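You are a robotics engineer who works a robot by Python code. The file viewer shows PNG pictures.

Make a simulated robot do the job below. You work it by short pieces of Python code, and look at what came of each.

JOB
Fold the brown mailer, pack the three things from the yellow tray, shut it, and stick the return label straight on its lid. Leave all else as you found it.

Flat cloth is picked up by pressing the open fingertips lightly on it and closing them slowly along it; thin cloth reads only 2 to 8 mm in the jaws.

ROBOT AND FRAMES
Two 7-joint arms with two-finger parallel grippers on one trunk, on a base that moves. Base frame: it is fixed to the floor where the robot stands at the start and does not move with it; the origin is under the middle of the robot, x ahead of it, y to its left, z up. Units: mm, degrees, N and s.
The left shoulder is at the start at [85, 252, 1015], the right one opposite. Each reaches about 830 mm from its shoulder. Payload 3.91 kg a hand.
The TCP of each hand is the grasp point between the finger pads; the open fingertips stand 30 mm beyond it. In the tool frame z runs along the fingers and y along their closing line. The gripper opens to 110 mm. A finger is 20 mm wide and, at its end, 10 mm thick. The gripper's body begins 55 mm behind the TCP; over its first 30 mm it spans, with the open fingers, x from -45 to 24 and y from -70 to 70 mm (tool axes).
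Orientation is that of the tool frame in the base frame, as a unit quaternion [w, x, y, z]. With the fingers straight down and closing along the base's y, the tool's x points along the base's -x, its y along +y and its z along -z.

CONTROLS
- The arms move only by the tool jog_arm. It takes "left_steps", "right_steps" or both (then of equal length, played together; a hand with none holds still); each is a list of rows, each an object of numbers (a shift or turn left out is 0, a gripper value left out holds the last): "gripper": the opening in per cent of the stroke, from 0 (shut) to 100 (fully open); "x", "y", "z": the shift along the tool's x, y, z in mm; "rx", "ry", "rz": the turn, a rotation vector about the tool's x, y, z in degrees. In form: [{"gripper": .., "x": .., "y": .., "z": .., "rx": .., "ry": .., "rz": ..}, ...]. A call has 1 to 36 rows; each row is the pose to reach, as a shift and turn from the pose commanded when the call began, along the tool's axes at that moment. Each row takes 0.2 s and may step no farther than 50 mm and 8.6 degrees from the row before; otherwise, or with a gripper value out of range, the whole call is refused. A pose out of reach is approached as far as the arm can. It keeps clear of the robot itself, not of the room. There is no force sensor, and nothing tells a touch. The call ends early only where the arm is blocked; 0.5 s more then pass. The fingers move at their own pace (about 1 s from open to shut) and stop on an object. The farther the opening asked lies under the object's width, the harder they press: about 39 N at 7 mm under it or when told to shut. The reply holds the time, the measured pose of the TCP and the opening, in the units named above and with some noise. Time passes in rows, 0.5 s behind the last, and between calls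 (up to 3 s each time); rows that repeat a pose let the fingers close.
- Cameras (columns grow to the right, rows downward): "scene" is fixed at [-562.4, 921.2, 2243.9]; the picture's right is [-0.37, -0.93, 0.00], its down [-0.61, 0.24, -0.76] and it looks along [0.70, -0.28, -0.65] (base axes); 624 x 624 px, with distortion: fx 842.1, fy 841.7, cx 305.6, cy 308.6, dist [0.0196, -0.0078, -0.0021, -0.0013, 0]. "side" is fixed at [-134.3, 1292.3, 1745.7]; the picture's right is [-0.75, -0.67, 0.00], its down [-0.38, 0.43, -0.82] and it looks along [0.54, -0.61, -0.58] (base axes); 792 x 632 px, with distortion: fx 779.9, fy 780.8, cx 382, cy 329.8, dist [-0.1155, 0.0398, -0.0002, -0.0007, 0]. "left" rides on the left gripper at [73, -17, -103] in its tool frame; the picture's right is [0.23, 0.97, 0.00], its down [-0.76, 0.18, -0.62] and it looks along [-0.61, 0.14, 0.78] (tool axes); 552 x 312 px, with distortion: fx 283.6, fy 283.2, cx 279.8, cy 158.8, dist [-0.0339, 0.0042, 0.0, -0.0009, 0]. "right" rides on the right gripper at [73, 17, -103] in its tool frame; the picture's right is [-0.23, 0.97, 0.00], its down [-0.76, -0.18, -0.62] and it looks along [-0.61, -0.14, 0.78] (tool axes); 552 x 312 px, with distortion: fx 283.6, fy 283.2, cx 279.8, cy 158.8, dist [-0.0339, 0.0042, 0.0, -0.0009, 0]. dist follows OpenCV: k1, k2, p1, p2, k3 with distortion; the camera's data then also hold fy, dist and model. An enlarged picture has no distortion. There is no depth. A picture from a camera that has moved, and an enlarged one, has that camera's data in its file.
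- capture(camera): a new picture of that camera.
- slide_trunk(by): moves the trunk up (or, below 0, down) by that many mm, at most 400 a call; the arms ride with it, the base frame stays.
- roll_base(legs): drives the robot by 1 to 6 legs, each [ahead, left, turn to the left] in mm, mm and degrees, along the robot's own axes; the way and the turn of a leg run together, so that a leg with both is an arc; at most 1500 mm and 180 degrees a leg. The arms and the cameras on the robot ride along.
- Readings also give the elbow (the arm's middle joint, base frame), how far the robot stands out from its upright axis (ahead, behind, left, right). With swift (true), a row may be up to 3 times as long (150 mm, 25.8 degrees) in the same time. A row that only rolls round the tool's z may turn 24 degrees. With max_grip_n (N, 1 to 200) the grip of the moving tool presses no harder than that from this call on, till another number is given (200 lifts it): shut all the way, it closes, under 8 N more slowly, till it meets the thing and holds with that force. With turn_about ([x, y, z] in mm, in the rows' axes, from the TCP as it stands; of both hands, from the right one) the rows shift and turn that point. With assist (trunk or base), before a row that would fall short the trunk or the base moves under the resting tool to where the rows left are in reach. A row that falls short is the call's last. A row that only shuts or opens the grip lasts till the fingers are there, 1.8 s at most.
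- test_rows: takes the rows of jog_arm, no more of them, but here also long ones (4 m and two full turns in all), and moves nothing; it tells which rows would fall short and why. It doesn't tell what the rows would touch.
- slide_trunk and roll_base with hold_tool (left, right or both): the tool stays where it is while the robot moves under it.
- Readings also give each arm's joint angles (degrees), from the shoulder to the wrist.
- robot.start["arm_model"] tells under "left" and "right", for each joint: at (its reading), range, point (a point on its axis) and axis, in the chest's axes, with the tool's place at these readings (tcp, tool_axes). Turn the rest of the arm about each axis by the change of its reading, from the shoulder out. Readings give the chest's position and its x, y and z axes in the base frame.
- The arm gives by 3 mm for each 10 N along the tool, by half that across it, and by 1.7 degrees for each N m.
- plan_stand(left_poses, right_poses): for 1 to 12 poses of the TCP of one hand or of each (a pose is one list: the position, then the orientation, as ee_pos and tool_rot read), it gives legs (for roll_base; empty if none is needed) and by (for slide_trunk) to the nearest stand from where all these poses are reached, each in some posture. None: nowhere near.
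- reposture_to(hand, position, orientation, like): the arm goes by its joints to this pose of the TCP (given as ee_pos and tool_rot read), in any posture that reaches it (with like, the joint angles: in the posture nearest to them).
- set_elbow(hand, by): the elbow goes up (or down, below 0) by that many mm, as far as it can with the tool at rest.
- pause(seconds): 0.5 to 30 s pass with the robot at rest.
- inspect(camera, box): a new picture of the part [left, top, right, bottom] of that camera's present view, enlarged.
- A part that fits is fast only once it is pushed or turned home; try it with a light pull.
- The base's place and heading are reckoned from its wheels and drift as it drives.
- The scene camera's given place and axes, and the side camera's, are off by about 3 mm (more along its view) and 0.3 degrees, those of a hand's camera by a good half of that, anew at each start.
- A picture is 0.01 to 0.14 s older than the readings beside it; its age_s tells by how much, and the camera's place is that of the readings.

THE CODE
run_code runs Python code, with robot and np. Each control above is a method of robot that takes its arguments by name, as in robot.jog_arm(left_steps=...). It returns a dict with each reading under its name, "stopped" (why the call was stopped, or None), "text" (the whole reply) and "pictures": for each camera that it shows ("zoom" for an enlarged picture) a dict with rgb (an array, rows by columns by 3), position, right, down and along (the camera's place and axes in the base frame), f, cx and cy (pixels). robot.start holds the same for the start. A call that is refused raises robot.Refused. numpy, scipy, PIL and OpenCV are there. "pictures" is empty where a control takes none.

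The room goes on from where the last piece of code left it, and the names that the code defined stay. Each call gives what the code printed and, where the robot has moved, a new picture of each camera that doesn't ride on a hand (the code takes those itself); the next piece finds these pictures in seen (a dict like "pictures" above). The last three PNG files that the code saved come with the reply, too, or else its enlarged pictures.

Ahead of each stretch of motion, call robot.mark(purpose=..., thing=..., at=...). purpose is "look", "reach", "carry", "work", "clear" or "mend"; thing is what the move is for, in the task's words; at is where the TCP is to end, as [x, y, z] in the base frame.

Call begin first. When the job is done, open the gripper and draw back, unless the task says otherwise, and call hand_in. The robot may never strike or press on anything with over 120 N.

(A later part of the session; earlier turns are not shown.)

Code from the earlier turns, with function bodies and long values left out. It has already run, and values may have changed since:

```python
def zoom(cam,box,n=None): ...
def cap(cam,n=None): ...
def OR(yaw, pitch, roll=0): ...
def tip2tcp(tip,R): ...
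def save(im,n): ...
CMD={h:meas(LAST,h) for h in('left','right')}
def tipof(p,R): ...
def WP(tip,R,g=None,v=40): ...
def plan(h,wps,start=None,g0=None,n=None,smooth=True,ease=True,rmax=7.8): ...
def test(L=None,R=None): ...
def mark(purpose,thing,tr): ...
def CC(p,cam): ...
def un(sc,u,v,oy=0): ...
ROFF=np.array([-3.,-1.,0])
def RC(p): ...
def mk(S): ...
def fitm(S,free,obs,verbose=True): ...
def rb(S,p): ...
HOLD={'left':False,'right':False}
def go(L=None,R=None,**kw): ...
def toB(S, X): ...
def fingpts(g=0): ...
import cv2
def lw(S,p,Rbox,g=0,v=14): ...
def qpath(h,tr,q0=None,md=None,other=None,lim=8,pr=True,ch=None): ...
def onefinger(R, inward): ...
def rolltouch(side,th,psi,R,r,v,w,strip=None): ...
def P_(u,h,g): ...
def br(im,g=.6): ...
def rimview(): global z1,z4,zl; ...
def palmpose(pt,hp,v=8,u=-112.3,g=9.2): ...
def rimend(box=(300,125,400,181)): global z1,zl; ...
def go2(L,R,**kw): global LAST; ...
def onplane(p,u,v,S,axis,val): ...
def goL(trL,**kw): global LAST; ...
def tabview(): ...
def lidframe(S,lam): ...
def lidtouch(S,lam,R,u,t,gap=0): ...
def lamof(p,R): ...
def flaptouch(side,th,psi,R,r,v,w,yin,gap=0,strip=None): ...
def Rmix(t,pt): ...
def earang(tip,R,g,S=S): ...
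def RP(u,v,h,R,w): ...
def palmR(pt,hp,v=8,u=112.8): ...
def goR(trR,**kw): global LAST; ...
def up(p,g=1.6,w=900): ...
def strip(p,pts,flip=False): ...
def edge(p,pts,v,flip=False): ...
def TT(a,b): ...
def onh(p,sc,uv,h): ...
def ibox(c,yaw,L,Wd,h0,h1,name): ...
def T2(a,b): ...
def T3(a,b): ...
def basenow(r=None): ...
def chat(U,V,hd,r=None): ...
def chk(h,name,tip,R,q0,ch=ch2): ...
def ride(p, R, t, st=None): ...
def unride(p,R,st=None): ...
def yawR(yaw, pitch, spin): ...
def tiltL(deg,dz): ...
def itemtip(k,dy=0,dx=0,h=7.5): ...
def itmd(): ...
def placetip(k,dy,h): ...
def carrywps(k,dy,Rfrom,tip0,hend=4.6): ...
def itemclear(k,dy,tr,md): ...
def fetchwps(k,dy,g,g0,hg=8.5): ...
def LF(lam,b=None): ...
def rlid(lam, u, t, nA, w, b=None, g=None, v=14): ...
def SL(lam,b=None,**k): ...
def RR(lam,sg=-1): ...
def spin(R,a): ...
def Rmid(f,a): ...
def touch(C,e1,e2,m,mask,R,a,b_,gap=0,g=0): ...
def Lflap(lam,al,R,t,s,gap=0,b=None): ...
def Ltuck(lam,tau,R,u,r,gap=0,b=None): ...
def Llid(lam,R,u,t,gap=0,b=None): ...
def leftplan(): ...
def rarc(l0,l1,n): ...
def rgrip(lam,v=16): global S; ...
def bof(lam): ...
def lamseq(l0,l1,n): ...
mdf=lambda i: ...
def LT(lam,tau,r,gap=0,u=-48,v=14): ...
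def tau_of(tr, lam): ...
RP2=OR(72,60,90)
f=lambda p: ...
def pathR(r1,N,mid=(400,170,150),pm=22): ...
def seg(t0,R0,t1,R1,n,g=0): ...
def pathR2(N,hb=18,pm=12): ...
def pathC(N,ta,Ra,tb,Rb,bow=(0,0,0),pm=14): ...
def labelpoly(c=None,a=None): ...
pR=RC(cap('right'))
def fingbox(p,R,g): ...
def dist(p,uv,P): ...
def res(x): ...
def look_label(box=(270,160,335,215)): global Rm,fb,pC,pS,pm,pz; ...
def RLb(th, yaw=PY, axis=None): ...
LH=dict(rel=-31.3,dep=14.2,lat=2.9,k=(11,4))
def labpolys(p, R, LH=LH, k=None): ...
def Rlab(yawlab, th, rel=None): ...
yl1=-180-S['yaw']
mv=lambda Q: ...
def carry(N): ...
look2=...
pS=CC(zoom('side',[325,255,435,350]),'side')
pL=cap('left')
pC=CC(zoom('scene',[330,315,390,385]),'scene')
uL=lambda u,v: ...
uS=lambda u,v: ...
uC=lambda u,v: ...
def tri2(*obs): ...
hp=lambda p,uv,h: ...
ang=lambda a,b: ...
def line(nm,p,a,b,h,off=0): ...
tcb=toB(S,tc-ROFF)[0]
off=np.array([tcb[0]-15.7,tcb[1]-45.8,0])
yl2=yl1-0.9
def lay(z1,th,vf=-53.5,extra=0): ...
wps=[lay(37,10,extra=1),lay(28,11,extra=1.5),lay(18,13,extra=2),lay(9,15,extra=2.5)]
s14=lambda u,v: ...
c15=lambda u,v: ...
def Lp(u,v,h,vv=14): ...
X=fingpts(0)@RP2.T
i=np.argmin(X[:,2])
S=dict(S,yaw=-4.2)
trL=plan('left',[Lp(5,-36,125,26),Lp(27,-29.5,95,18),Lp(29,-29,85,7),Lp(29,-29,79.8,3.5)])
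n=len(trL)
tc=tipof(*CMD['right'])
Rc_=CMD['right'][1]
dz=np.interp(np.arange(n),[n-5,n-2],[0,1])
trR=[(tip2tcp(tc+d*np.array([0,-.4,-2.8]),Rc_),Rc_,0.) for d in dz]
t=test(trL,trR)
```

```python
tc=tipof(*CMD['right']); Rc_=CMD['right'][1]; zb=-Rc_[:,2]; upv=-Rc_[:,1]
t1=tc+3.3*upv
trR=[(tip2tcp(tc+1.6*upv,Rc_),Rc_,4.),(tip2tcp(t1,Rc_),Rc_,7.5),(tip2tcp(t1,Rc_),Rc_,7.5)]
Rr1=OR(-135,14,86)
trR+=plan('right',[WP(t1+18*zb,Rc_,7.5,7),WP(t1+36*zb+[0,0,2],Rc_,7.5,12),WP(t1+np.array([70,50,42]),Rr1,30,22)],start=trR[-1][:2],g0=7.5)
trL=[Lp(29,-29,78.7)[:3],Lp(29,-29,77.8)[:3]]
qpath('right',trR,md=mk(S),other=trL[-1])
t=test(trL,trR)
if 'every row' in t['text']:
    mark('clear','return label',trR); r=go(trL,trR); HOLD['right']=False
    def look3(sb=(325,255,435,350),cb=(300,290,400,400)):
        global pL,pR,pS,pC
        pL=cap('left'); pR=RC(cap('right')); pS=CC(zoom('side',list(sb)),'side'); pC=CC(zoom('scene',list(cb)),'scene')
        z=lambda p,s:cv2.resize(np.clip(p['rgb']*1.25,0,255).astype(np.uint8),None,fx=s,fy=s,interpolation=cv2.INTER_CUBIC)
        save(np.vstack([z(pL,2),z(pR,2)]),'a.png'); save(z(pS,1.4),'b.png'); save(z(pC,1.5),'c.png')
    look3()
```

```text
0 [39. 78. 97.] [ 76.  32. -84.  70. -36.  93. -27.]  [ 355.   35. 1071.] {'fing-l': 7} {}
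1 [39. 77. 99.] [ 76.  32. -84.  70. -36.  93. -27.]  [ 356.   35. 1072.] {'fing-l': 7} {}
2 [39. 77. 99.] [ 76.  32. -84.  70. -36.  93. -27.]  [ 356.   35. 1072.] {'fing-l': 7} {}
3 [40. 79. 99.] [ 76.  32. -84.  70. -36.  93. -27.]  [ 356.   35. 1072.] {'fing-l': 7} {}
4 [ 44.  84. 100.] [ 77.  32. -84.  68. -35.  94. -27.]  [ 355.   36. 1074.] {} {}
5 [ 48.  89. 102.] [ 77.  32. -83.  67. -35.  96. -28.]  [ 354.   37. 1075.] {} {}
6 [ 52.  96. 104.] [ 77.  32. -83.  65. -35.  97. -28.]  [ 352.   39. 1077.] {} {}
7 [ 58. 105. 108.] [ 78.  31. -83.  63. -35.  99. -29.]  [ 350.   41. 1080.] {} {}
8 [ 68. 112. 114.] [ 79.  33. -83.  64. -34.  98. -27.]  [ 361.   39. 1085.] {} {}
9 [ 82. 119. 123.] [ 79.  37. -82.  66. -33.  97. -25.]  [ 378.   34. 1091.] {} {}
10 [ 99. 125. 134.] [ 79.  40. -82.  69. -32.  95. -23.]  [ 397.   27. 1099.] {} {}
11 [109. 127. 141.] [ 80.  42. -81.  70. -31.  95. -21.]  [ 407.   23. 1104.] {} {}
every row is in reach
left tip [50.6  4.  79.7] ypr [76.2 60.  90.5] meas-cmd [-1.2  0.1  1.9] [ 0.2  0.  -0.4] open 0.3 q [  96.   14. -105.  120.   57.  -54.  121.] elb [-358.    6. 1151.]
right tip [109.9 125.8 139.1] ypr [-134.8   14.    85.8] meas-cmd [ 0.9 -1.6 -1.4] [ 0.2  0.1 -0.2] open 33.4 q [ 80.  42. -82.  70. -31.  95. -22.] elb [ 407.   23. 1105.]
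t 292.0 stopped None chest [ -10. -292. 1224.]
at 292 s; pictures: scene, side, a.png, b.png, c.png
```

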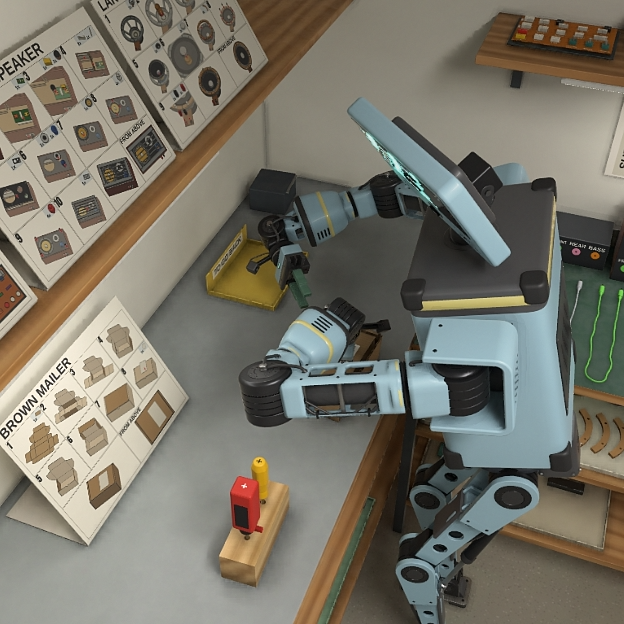

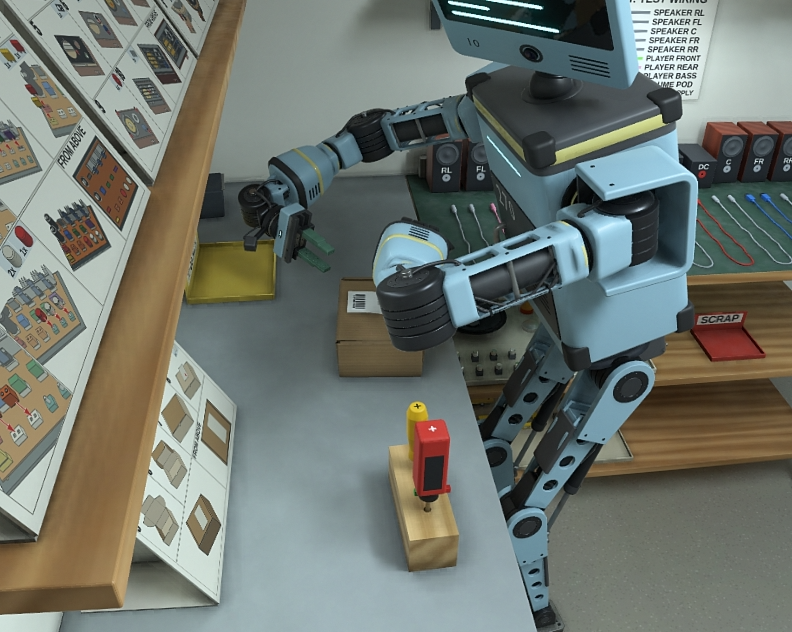

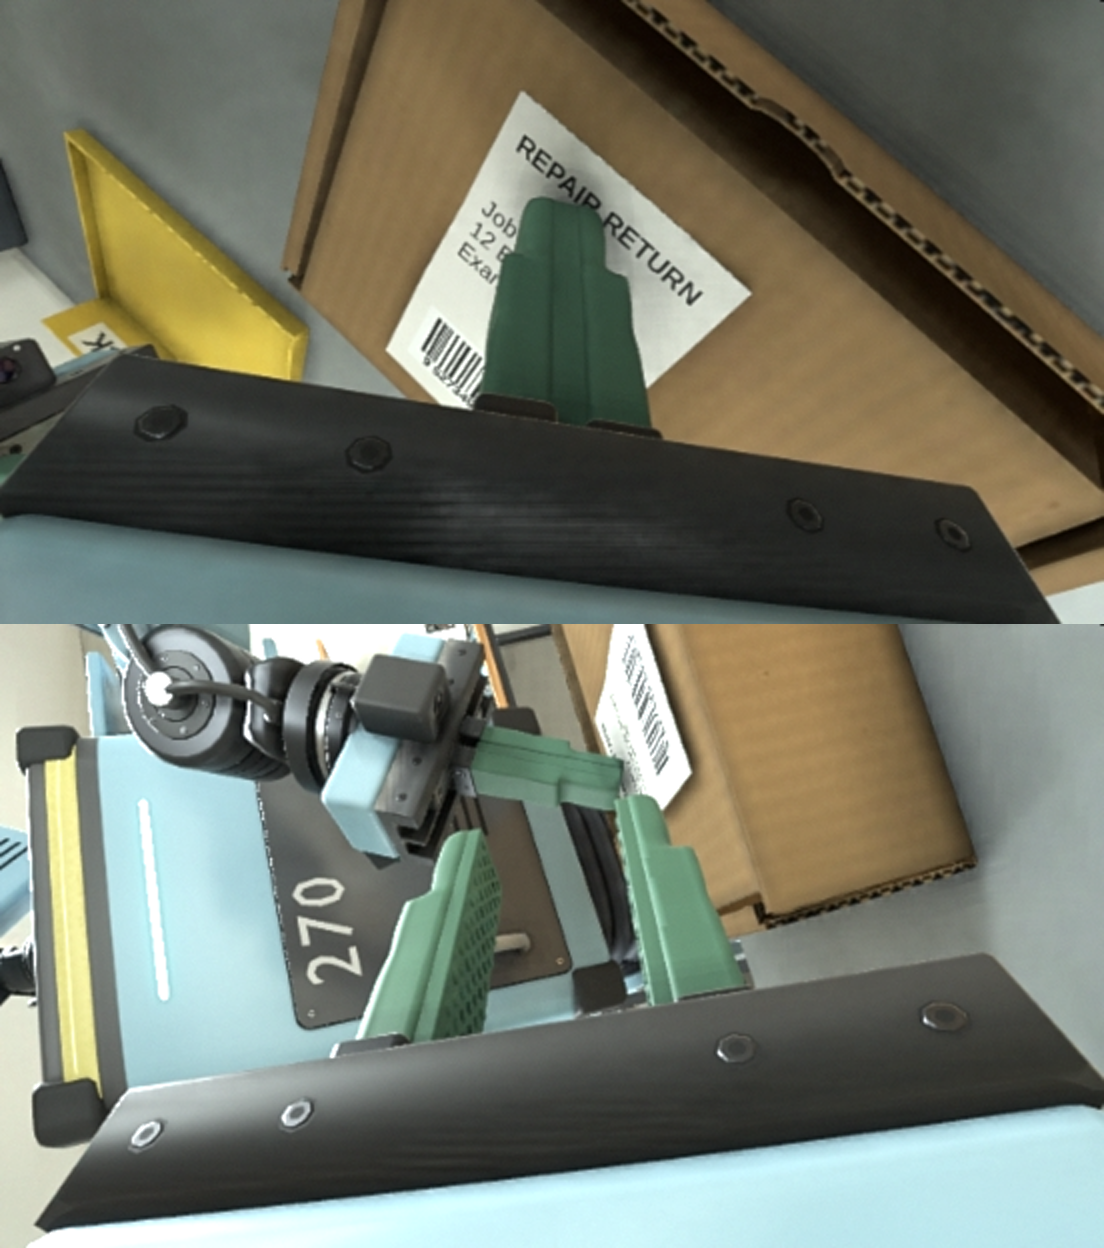

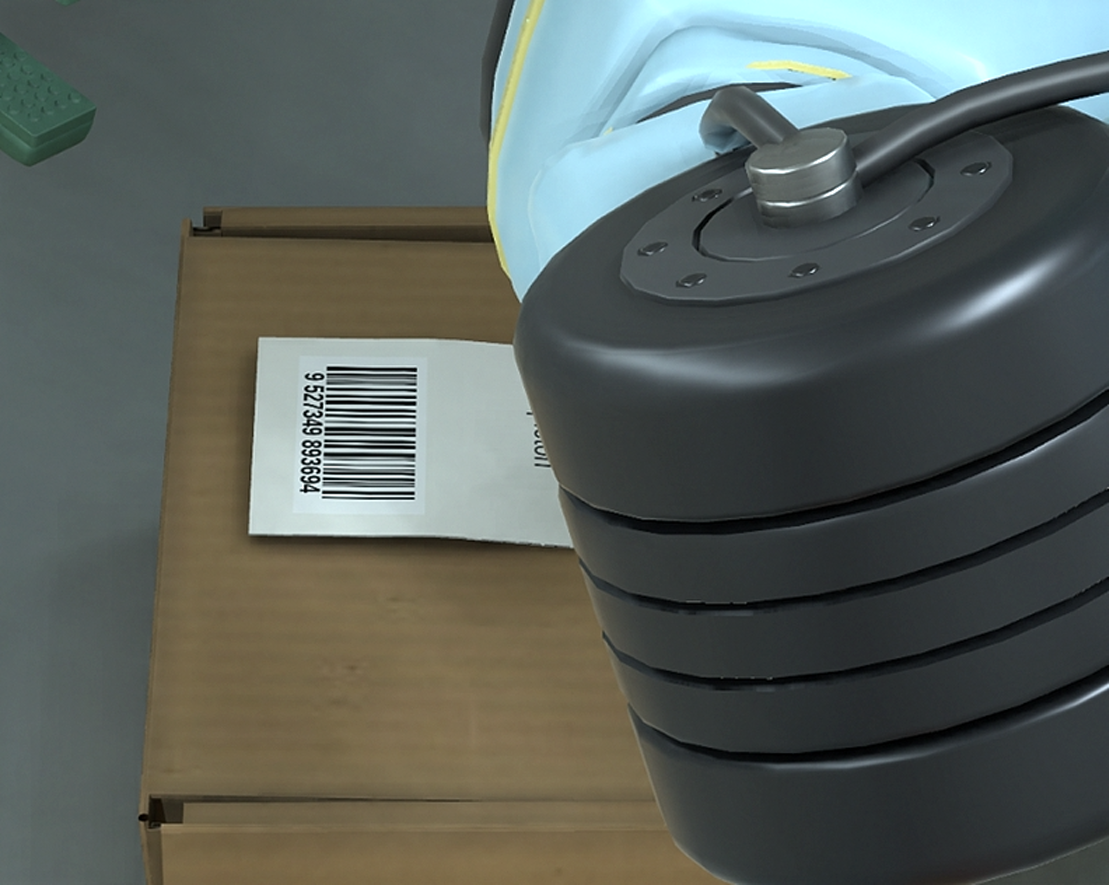

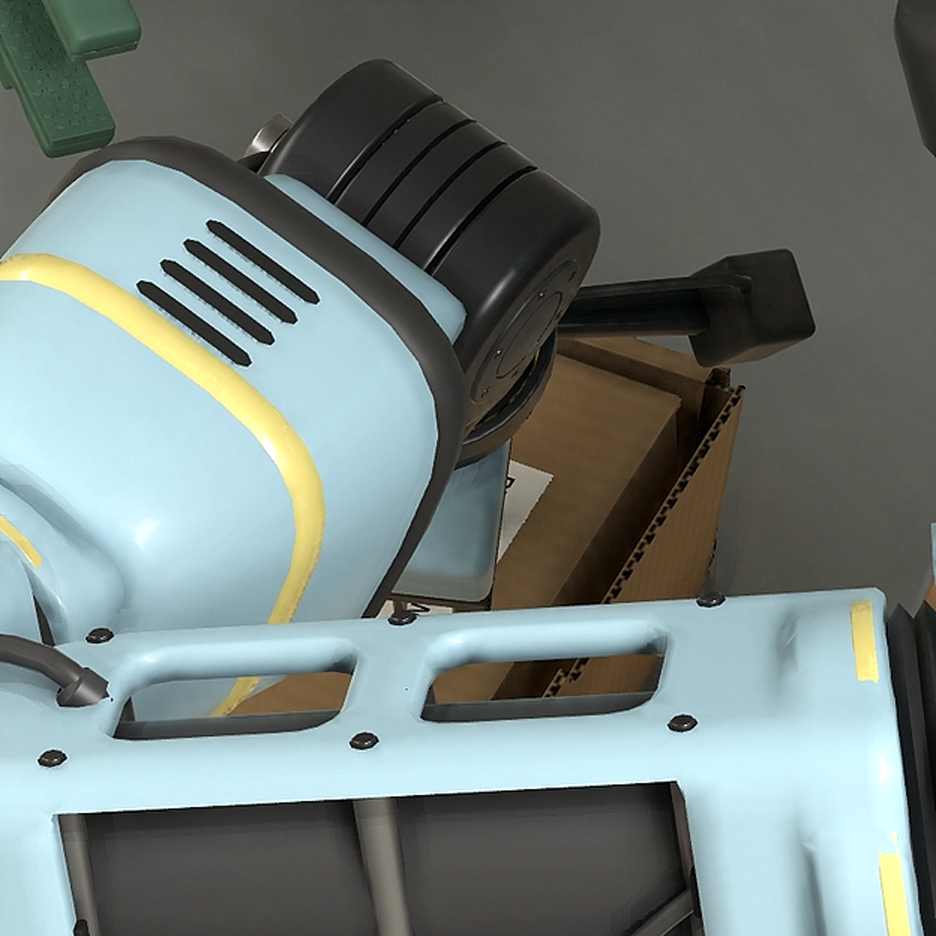

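```python
P_=lambda u,v,h:Lp(u,v,h)[:3]
trL=[P_(29,-29,84),P_(29,-22,91),P_(29,-4,93),P_(29,8,88),P_(29,9,82),P_(29,9,79.2),P_(29,9,79.0),P_(29,9,79.0),
     P_(29,9,85),P_(29,16,92),P_(29,34,94),P_(29,46,89.5),P_(29,47,83.5),P_(29,47,80.7),P_(29,47,80.5),P_(29,47,80.5)]
qpath('left',trL[7::4],md=mk(S),other=(*CMD['right'],30))
t=test(trL,None)
if 'every row' in t['text']:
    mark('work','return label',trL); r=go(trL,None); look3()
```

```text
0 [55. 42. 79.] [  98.   13. -105.  113.   63.  -50.  114.]  [-353.   10. 1159.] {'fing-l': 0} {}
1 [57. 79. 90.] [ 100.   13. -103.  106.   71.  -49.  106.]  [-347.   14. 1171.] {'fing-l': 8} {}
2 [57. 80. 80.] [  99.   12. -104.  105.   70.  -48.  105.]  [-346.   13. 1166.] {'fing-l': 1} {}
every row is in reach
left tip [56.  78.5 82.9] ypr [76.2 60.  90.5] meas-cmd [-1.3 -1.2  2.4] [ 0.2  0.  -0.4] open 0.3 q [  99.   13. -104.  106.   70.  -48.  105.] elb [-348.   11. 1163.]
right tip [109.8 125.7 138.8] ypr [-134.8   14.    85.8] meas-cmd [ 0.7 -1.8 -1.7] [ 0.2  0.1 -0.2] open 33.4 q [ 80.  42. -82.  70. -31.  95. -22.] elb [ 408.   21. 1104.]
t 295.2 stopped None chest [ -10. -293. 1224.]
at 295 s; pictures: scene, side, a.png, b.png, c.png
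```

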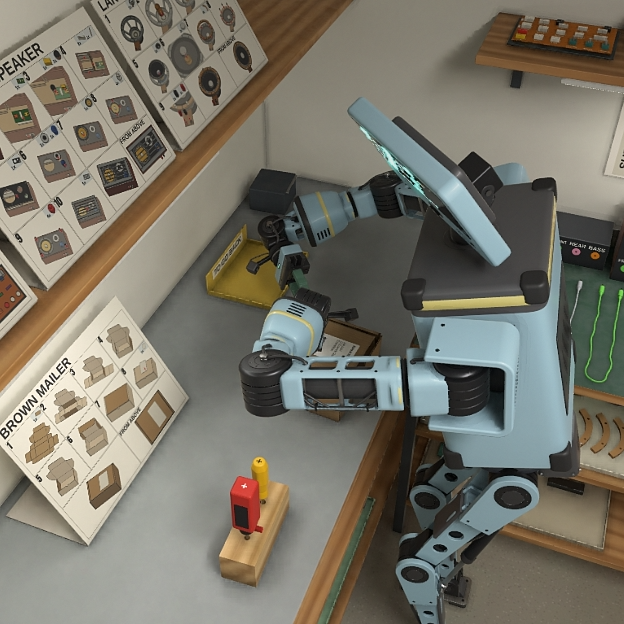

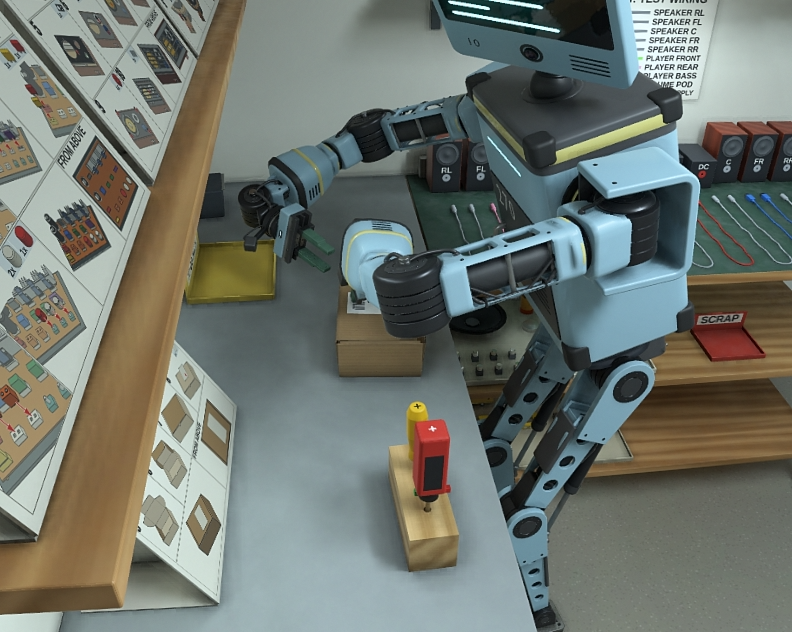

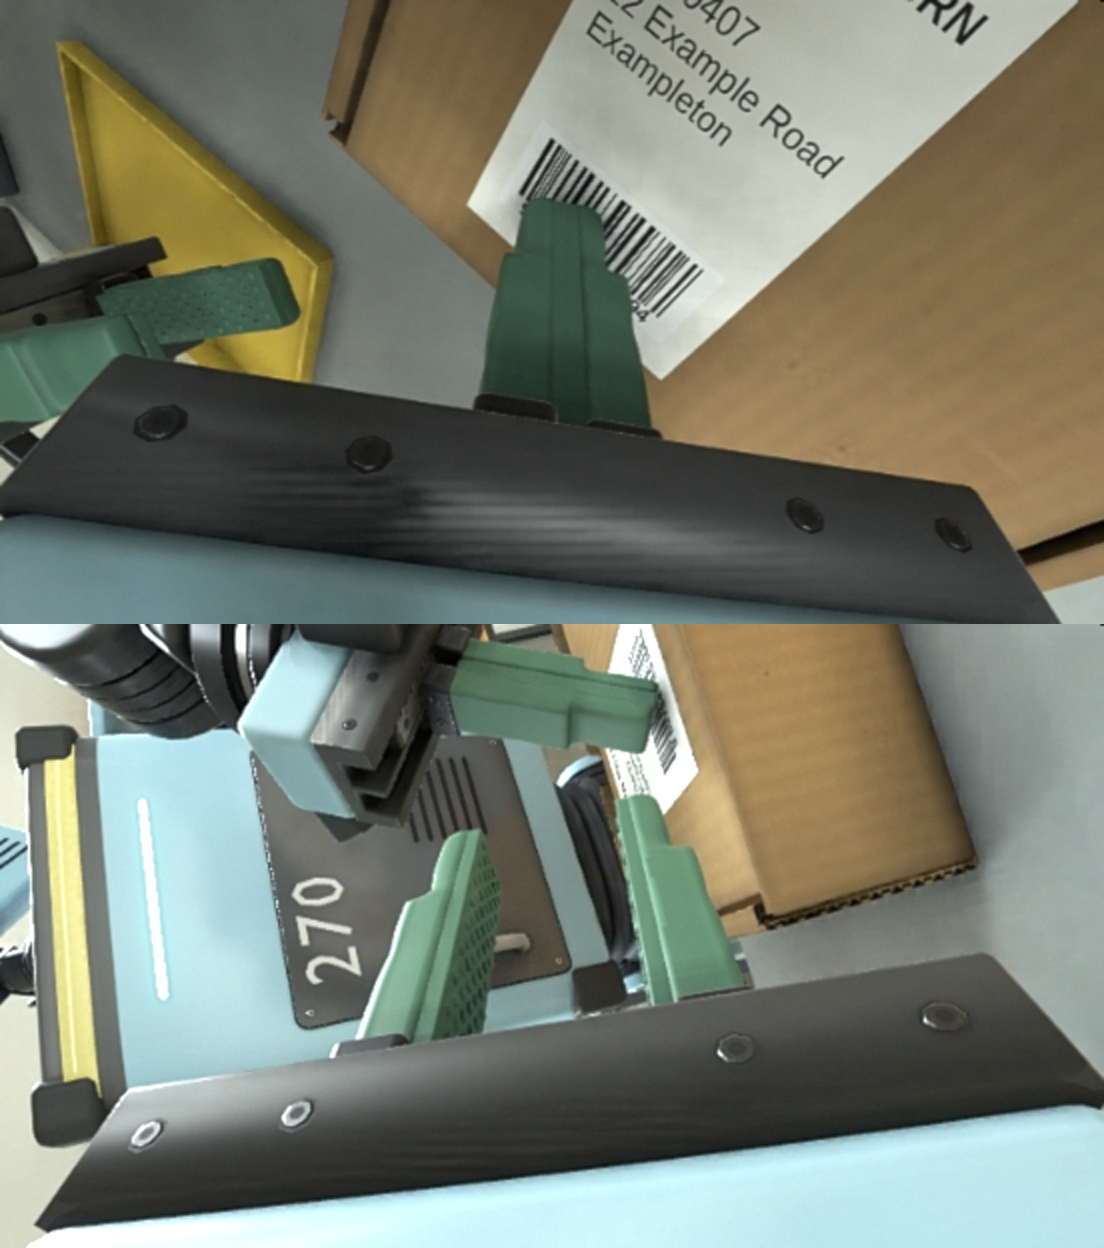

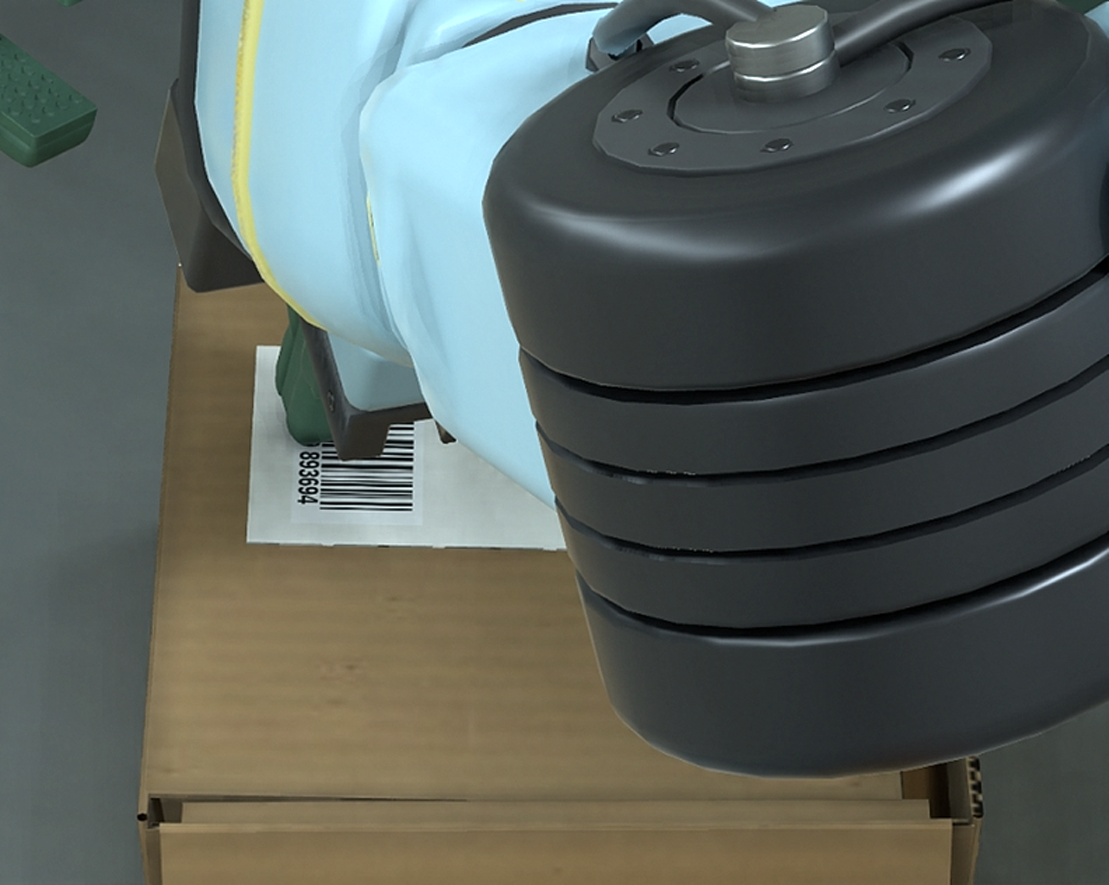

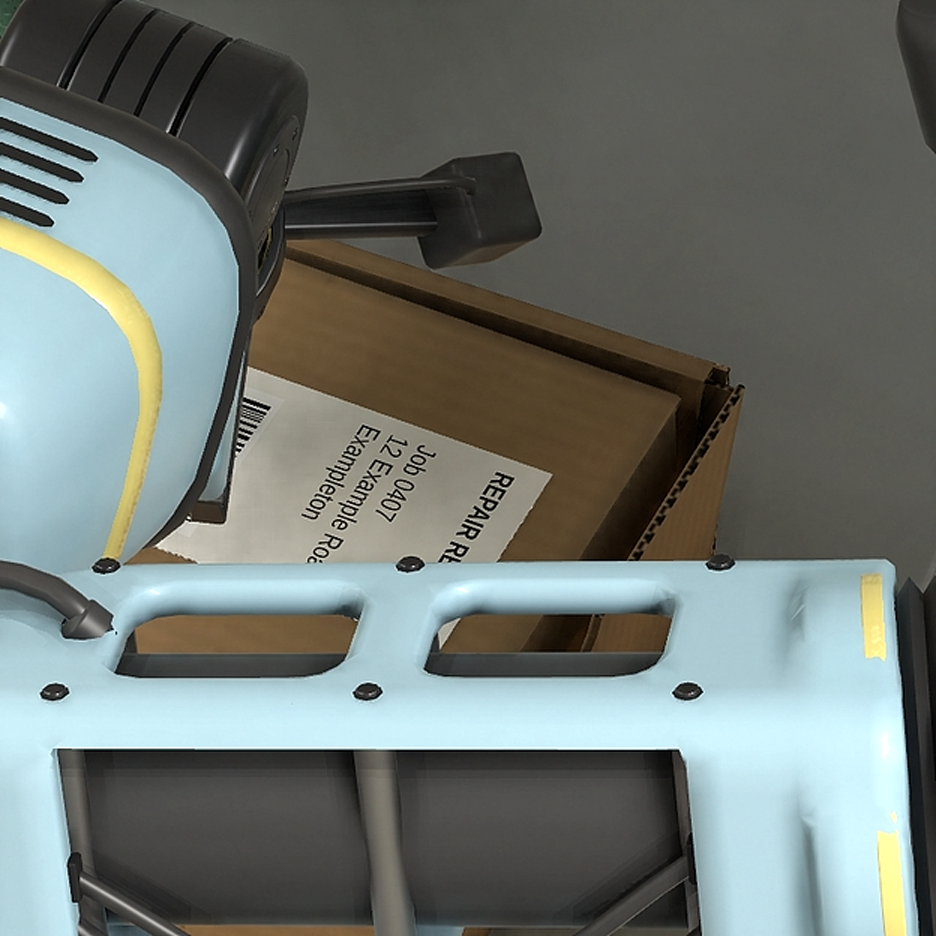

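```python
HOLD['left']=False
trL=plan('left',[lw(S,np.array([27,46,98.]),RP2,0,10),lw(S,np.array([-5,30,140.]),RP2,40,26),lw(S,np.array([-75,0,200.]),OR(70,58,90),100,30)])
tc=tipof(*CMD['right']); Rc_=CMD['right'][1]
trR=plan('right',[WP(tc+[75,-5,25],OR(-118,14,90),100,12)],n=len(trL))
qL=qpath('left',trL,md=mk(S),other=trR,lim=15); qR=qpath('right',trR[-1:],md=mk(S),lim=25)
t=test(trL,trR)
if 'every row' in t['text']:
    mark('clear','brown mailer',trL); r=go(trL,trR); look3((320,255,440,385),(265,295,395,425))
```

```text
0 [57. 80. 84.] [  99.   12. -104.  105.   71.  -48.  105.]  [-347.   13. 1166.] {'fing-l': 2} {}
1 [56. 79. 93.] [ 100.   13. -103.  106.   71.  -49.  105.]  [-349.   13. 1172.] {'fing-l': 11} {}
2 [ 52.  78. 105.] [ 101.   14. -102.  108.   73.  -50.  106.]  [-354.   13. 1180.] {} {}
3 [ 37.  71. 124.] [ 103.   17. -101.  112.   74.  -51.  106.]  [-371.    9. 1192.] {} {}
4 [ 20.  64. 142.] [ 105.   20. -100.  116.   76.  -52.  106.]  [-389.    2. 1204.] {} {}
5 [  2.  58. 159.] [107.  24. -99. 120.  77. -52. 107.]  [-409.   -6. 1214.] {} {}
6 [-17.  51. 176.] [108.  28. -98. 124.  79. -53. 106.]  [-431.  -18. 1223.] {} {}
7 [-38.  44. 192.] [110.  33. -97. 127.  81. -53. 106.]  [-453.  -32. 1231.] {} {}
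8 [-50.  40. 200.] [111.  35. -96. 129.  82. -54. 105.]  [-465.  -41. 1235.] {} {}
0 [184. 122. 166.] [ 77.  62. -80.  84. -25.  84. -16.]  [ 494.  -45. 1134.] {} {}
every row is in reach
left tip [-50.8  40.1 201.4] ypr [75.  58.  89.9] meas-cmd [-1.1 -0.2  1.4] [-0.  -0.1 -0.7] open 109.9 q [111.  36. -96. 129.  83. -53. 104.] elb [-466.  -45. 1236.]
right tip [184.6 121.2 163.8] ypr [-117.9   14.2   90.2] meas-cmd [ 0.4 -1.2 -1.6] [-0.1 -0.3 -0.2] open 109.7 q [ 77.  62. -79.  85. -26.  84. -15.] elb [ 495.  -46. 1130.]
t 297.5 stopped None chest [ -10. -293. 1224.]
at 297 s; pictures: scene, side, a.png, b.png, c.png
```

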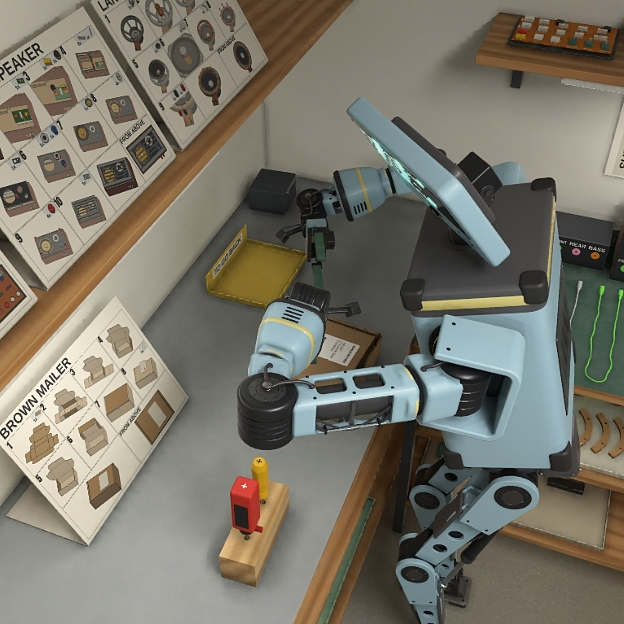

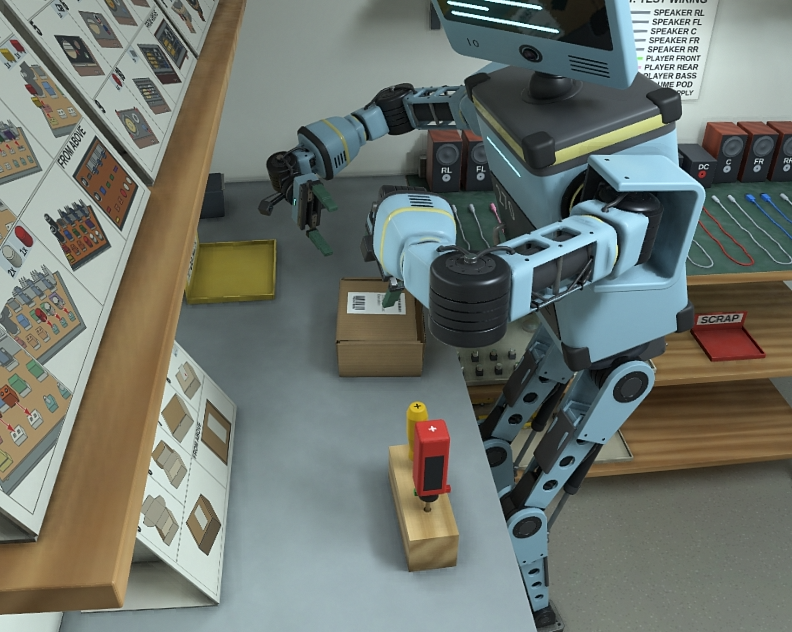

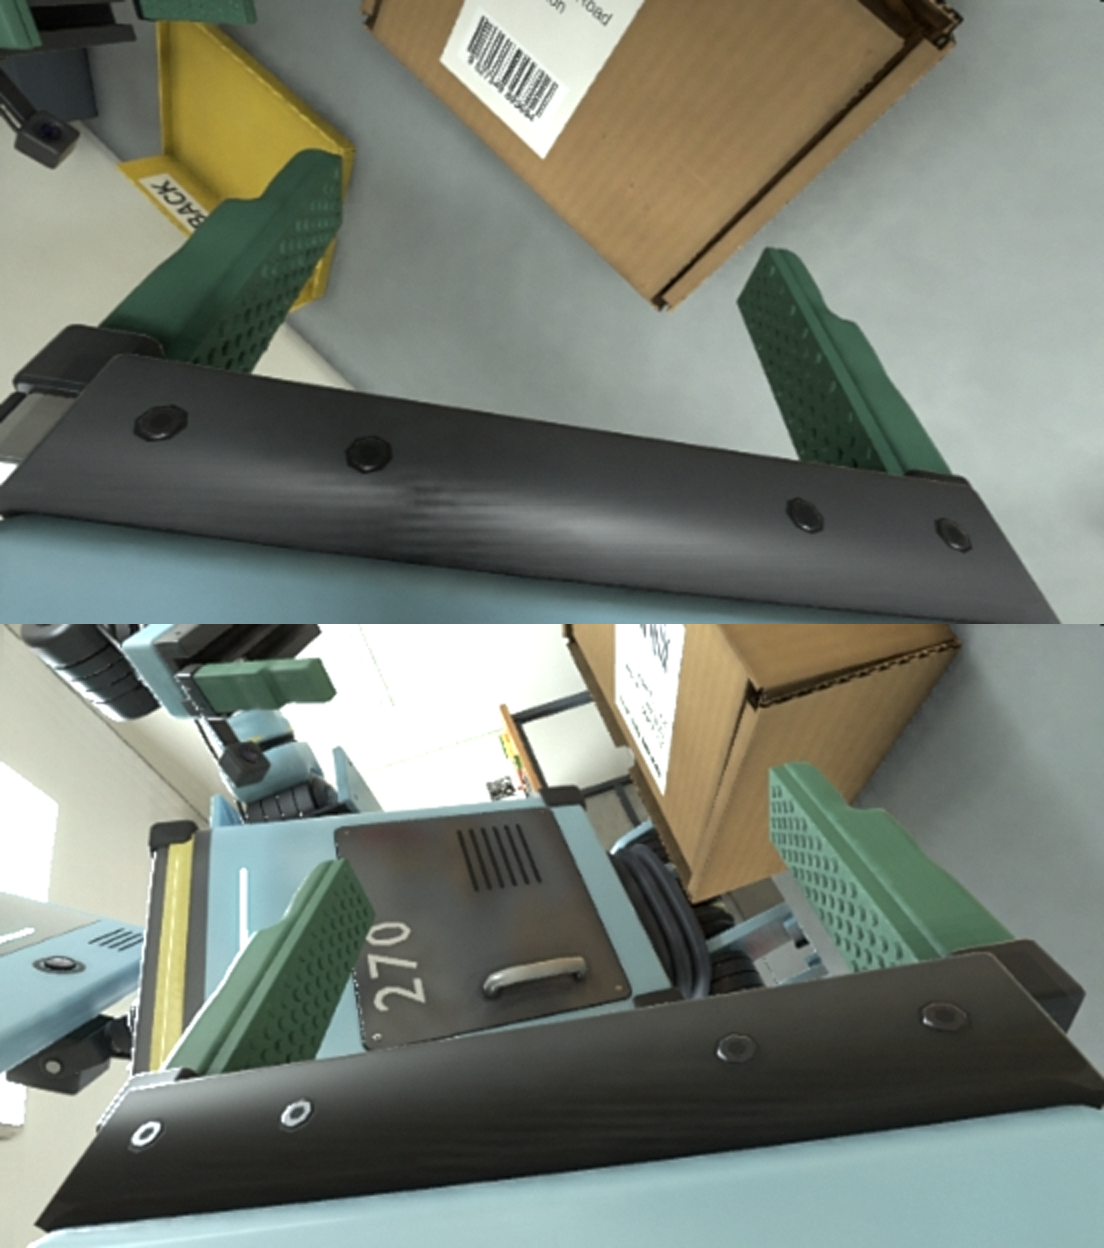

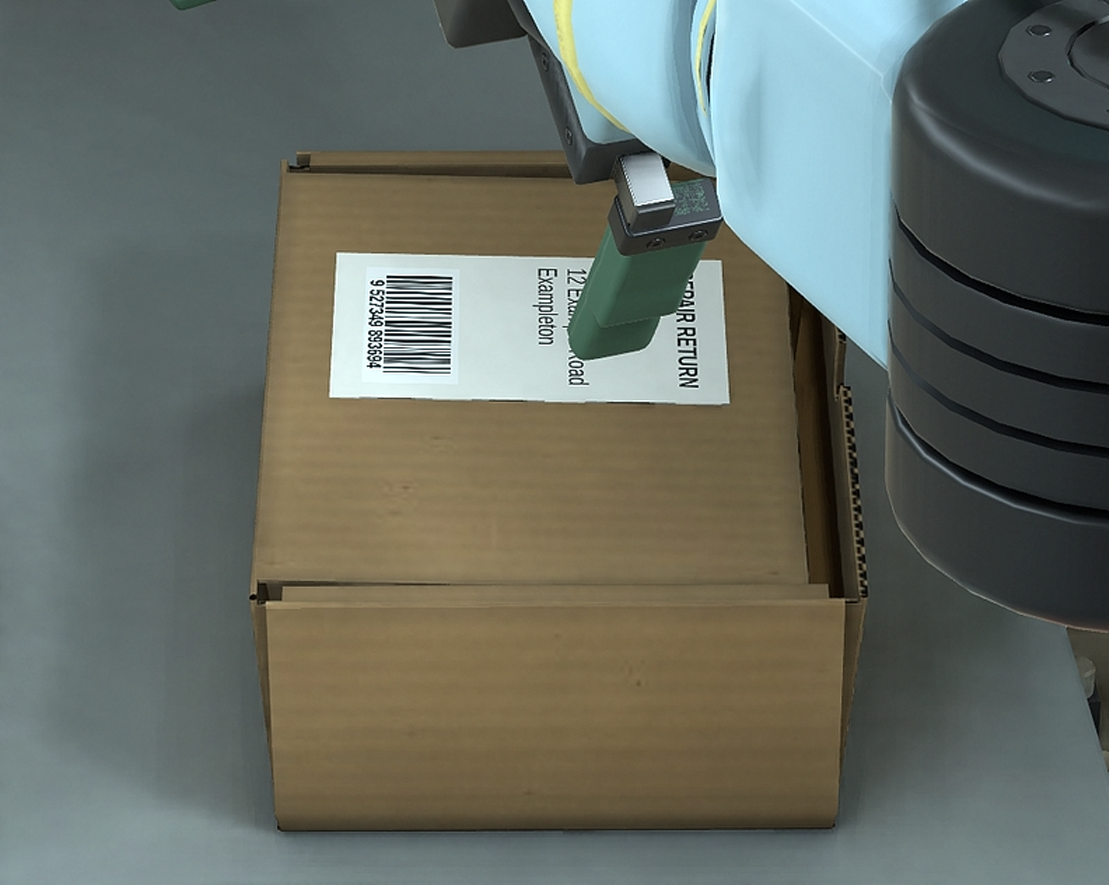

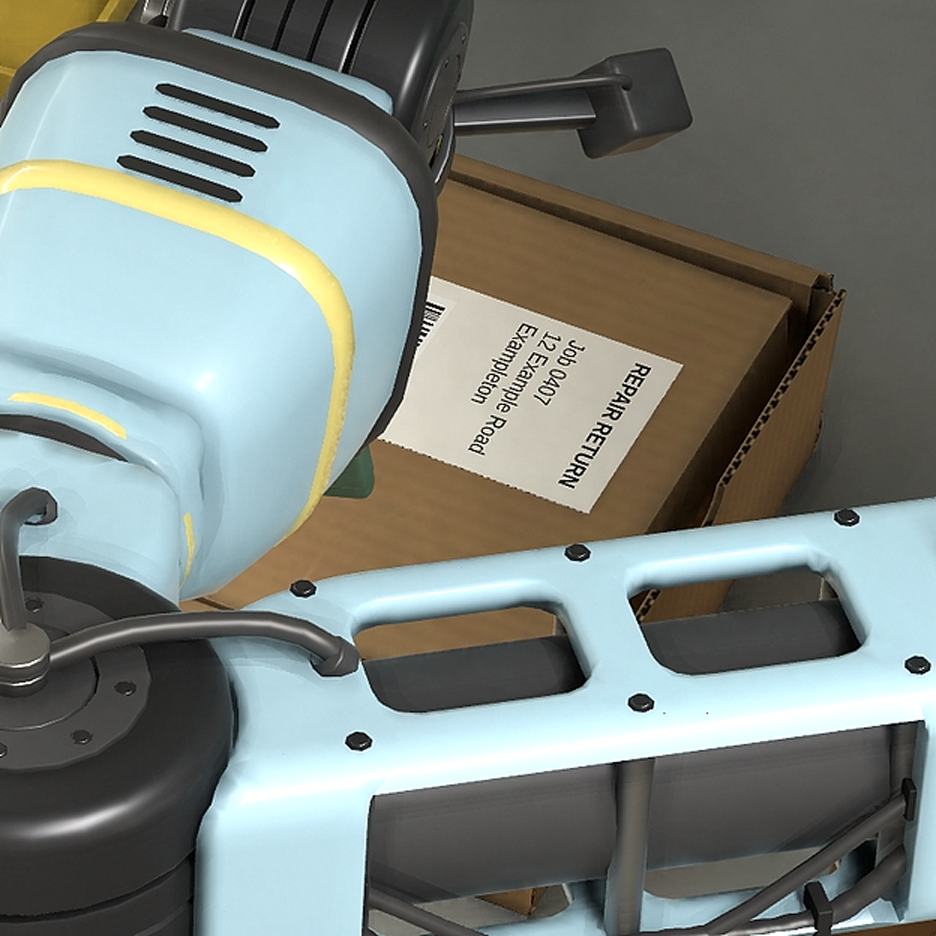

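```python
line('label barcode edge',pS,s14(329,397),s14(337,253),79.5)
line('label top edge',pS,s14(730,404),s14(722,261),76)
line('lid hinge',pS,s14(251,580),s14(282,170),79)
a_=hp(pS,s14(730,404),76); b_=hp(pS,s14(329,397),79.5); print('label long edge',ang(a_,b_)-90,np.linalg.norm(a_-b_))
line('scene label top edge',pC,c15(588,513),c15(683,366),76)
line('scene lid front',pC,c15(645,530),c15(791,299),75)
obs=[(pS,s14(253,597),('b',3)),(pS,s14(864,597),('f',3)),(pS,s14(280,827),('base',3)),(pS,s14(833,825),('base',0)),(pC,c15(842,292),('f',2)),(pC,c15(791,299),('l',2))]
S5=fitm(S,['U','V','yaw','b','l','f'],obs)
st=robot.start['pictures']
now={c:cap(c) for c in('scene','side')}
save(np.hstack([st['scene']['rgb'],now['scene']['rgb']]),'a.png'); save(np.hstack([st['side']['rgb'],now['side']['rgb']]),'b.png')
pz=zoom('right',[270,0,400,110]); save(cv2.resize(pz['rgb'],None,fx=2,fy=2,interpolation=cv2.INTER_CUBIC),'c.png')
```

```text
label barcode edge [[-16.1  62.6  79.5]] [[60.4 63.  79.5]] len 76.5 yaw -3.94
label top edge [[-15.  -51.7  76. ]] [[ 60.9 -51.3  76. ]] len 75.9 yaw -3.9
lid hinge [[-104.2   80.7   79. ]] [[108.3  81.4  79. ]] len 212.5 yaw -4.01
label long edge -3.668023796001137 114.36344607844087
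scene label top edge [[-15.3 -51.1  76. ]] [[ 60.2 -50.8  76. ]] len 75.4 yaw -3.99
scene lid front [[-13.3 -69.9  75. ]] [[106.4 -69.3  75. ]] len 119.7 yaw -3.92
{'U': 25.9, 'V': 33.2, 'yaw': -4.0, 'tip': 0, 'b': 85.8, 'l': 95.0, 'dR': 96, 'dL': 90, 'ebR': 90, 'f': 84.4, 'efR': 90, 'oR': 90, 'ebL': 90, 'efL': 90, 'oL': 90, 'iL': 180, 'iR': 180, 't': 80} [0.6 0.9 0.6 0.8 0.5 0.6]
at 297 s; pictures: a.png, b.png, c.png
```

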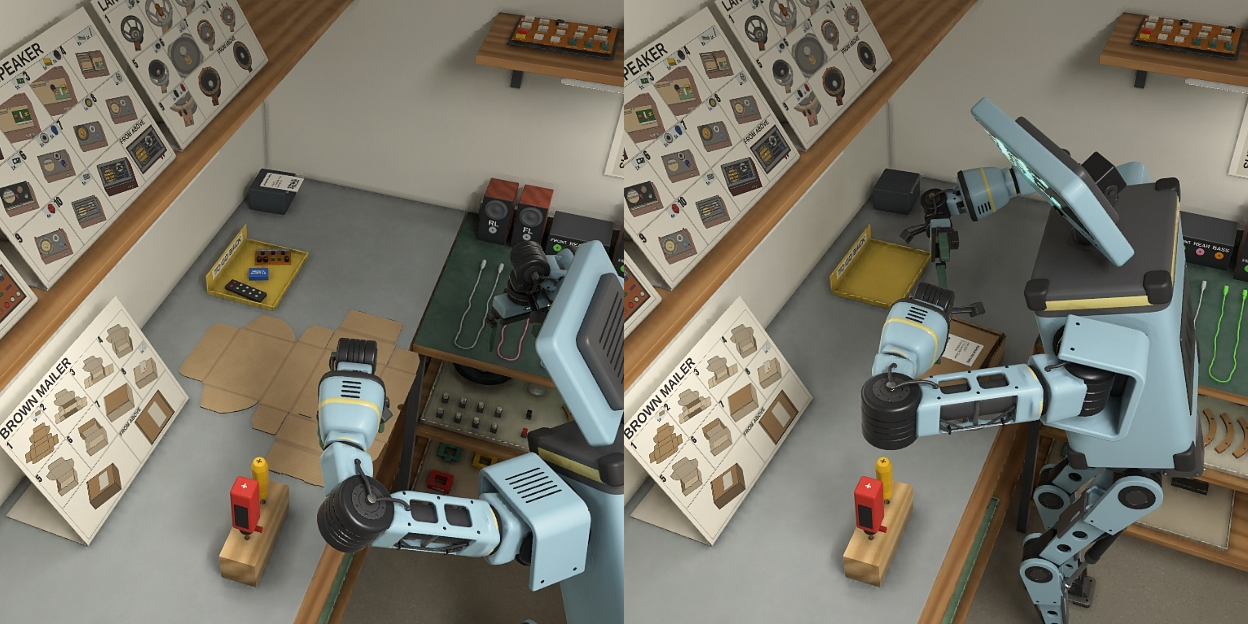

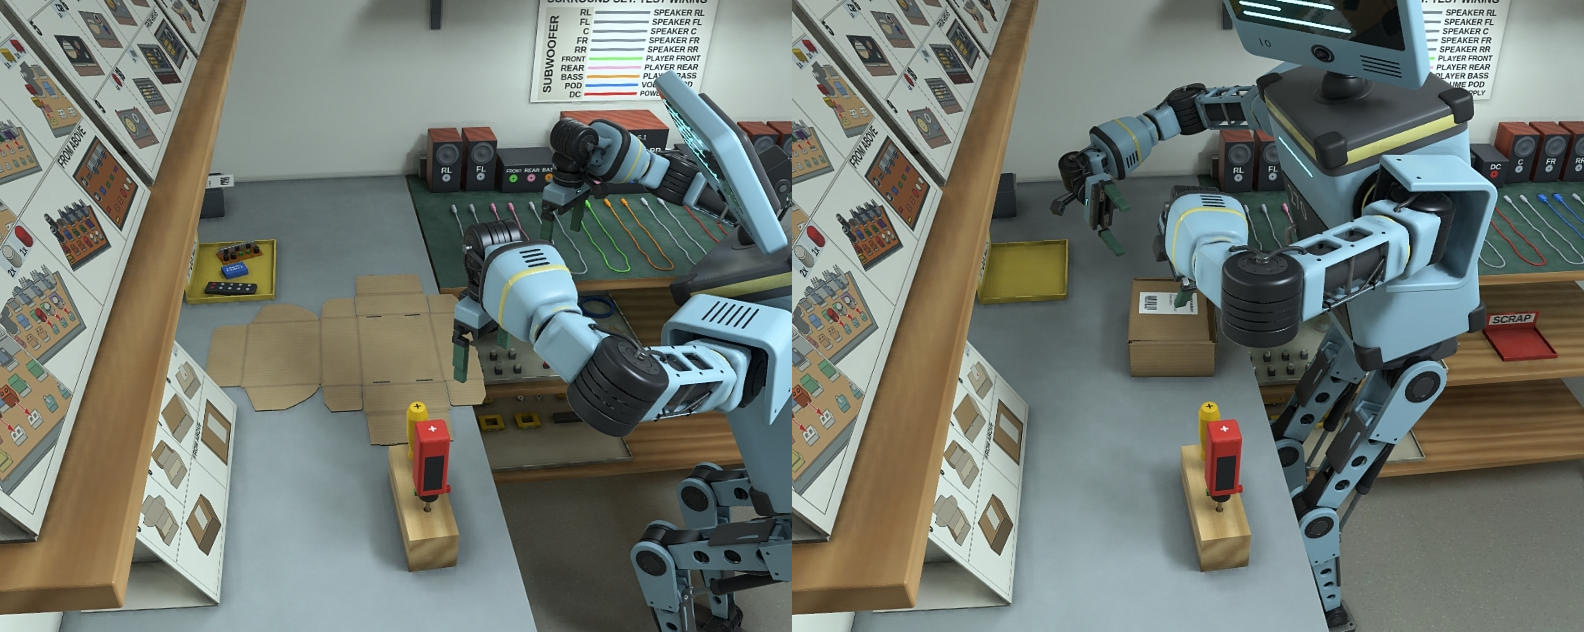

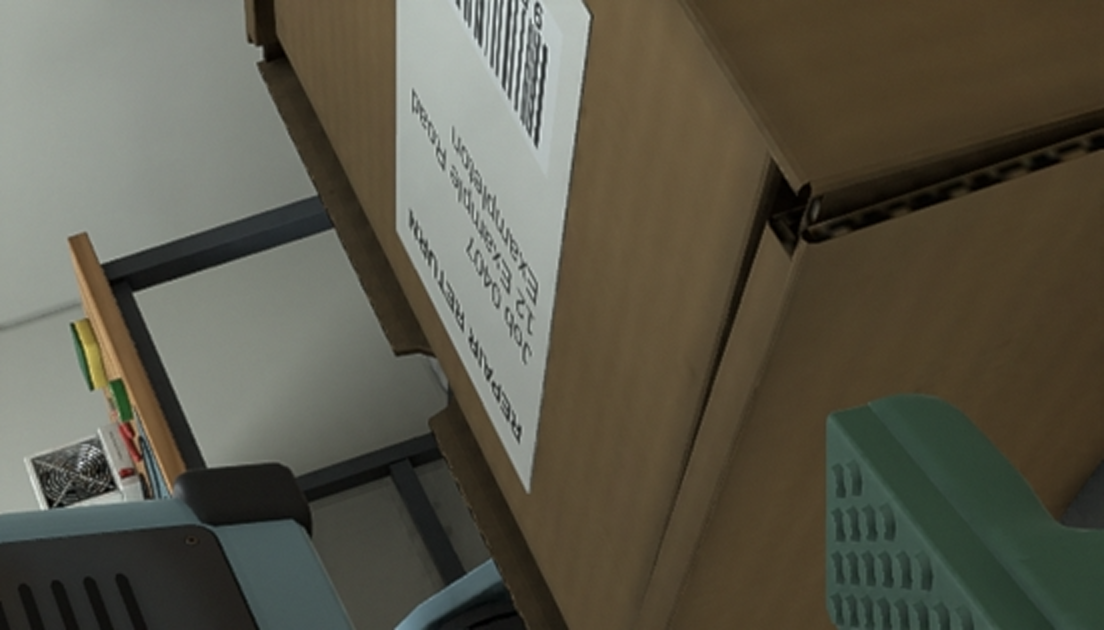

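Request:
hand_in()

```text
Handed in.
```

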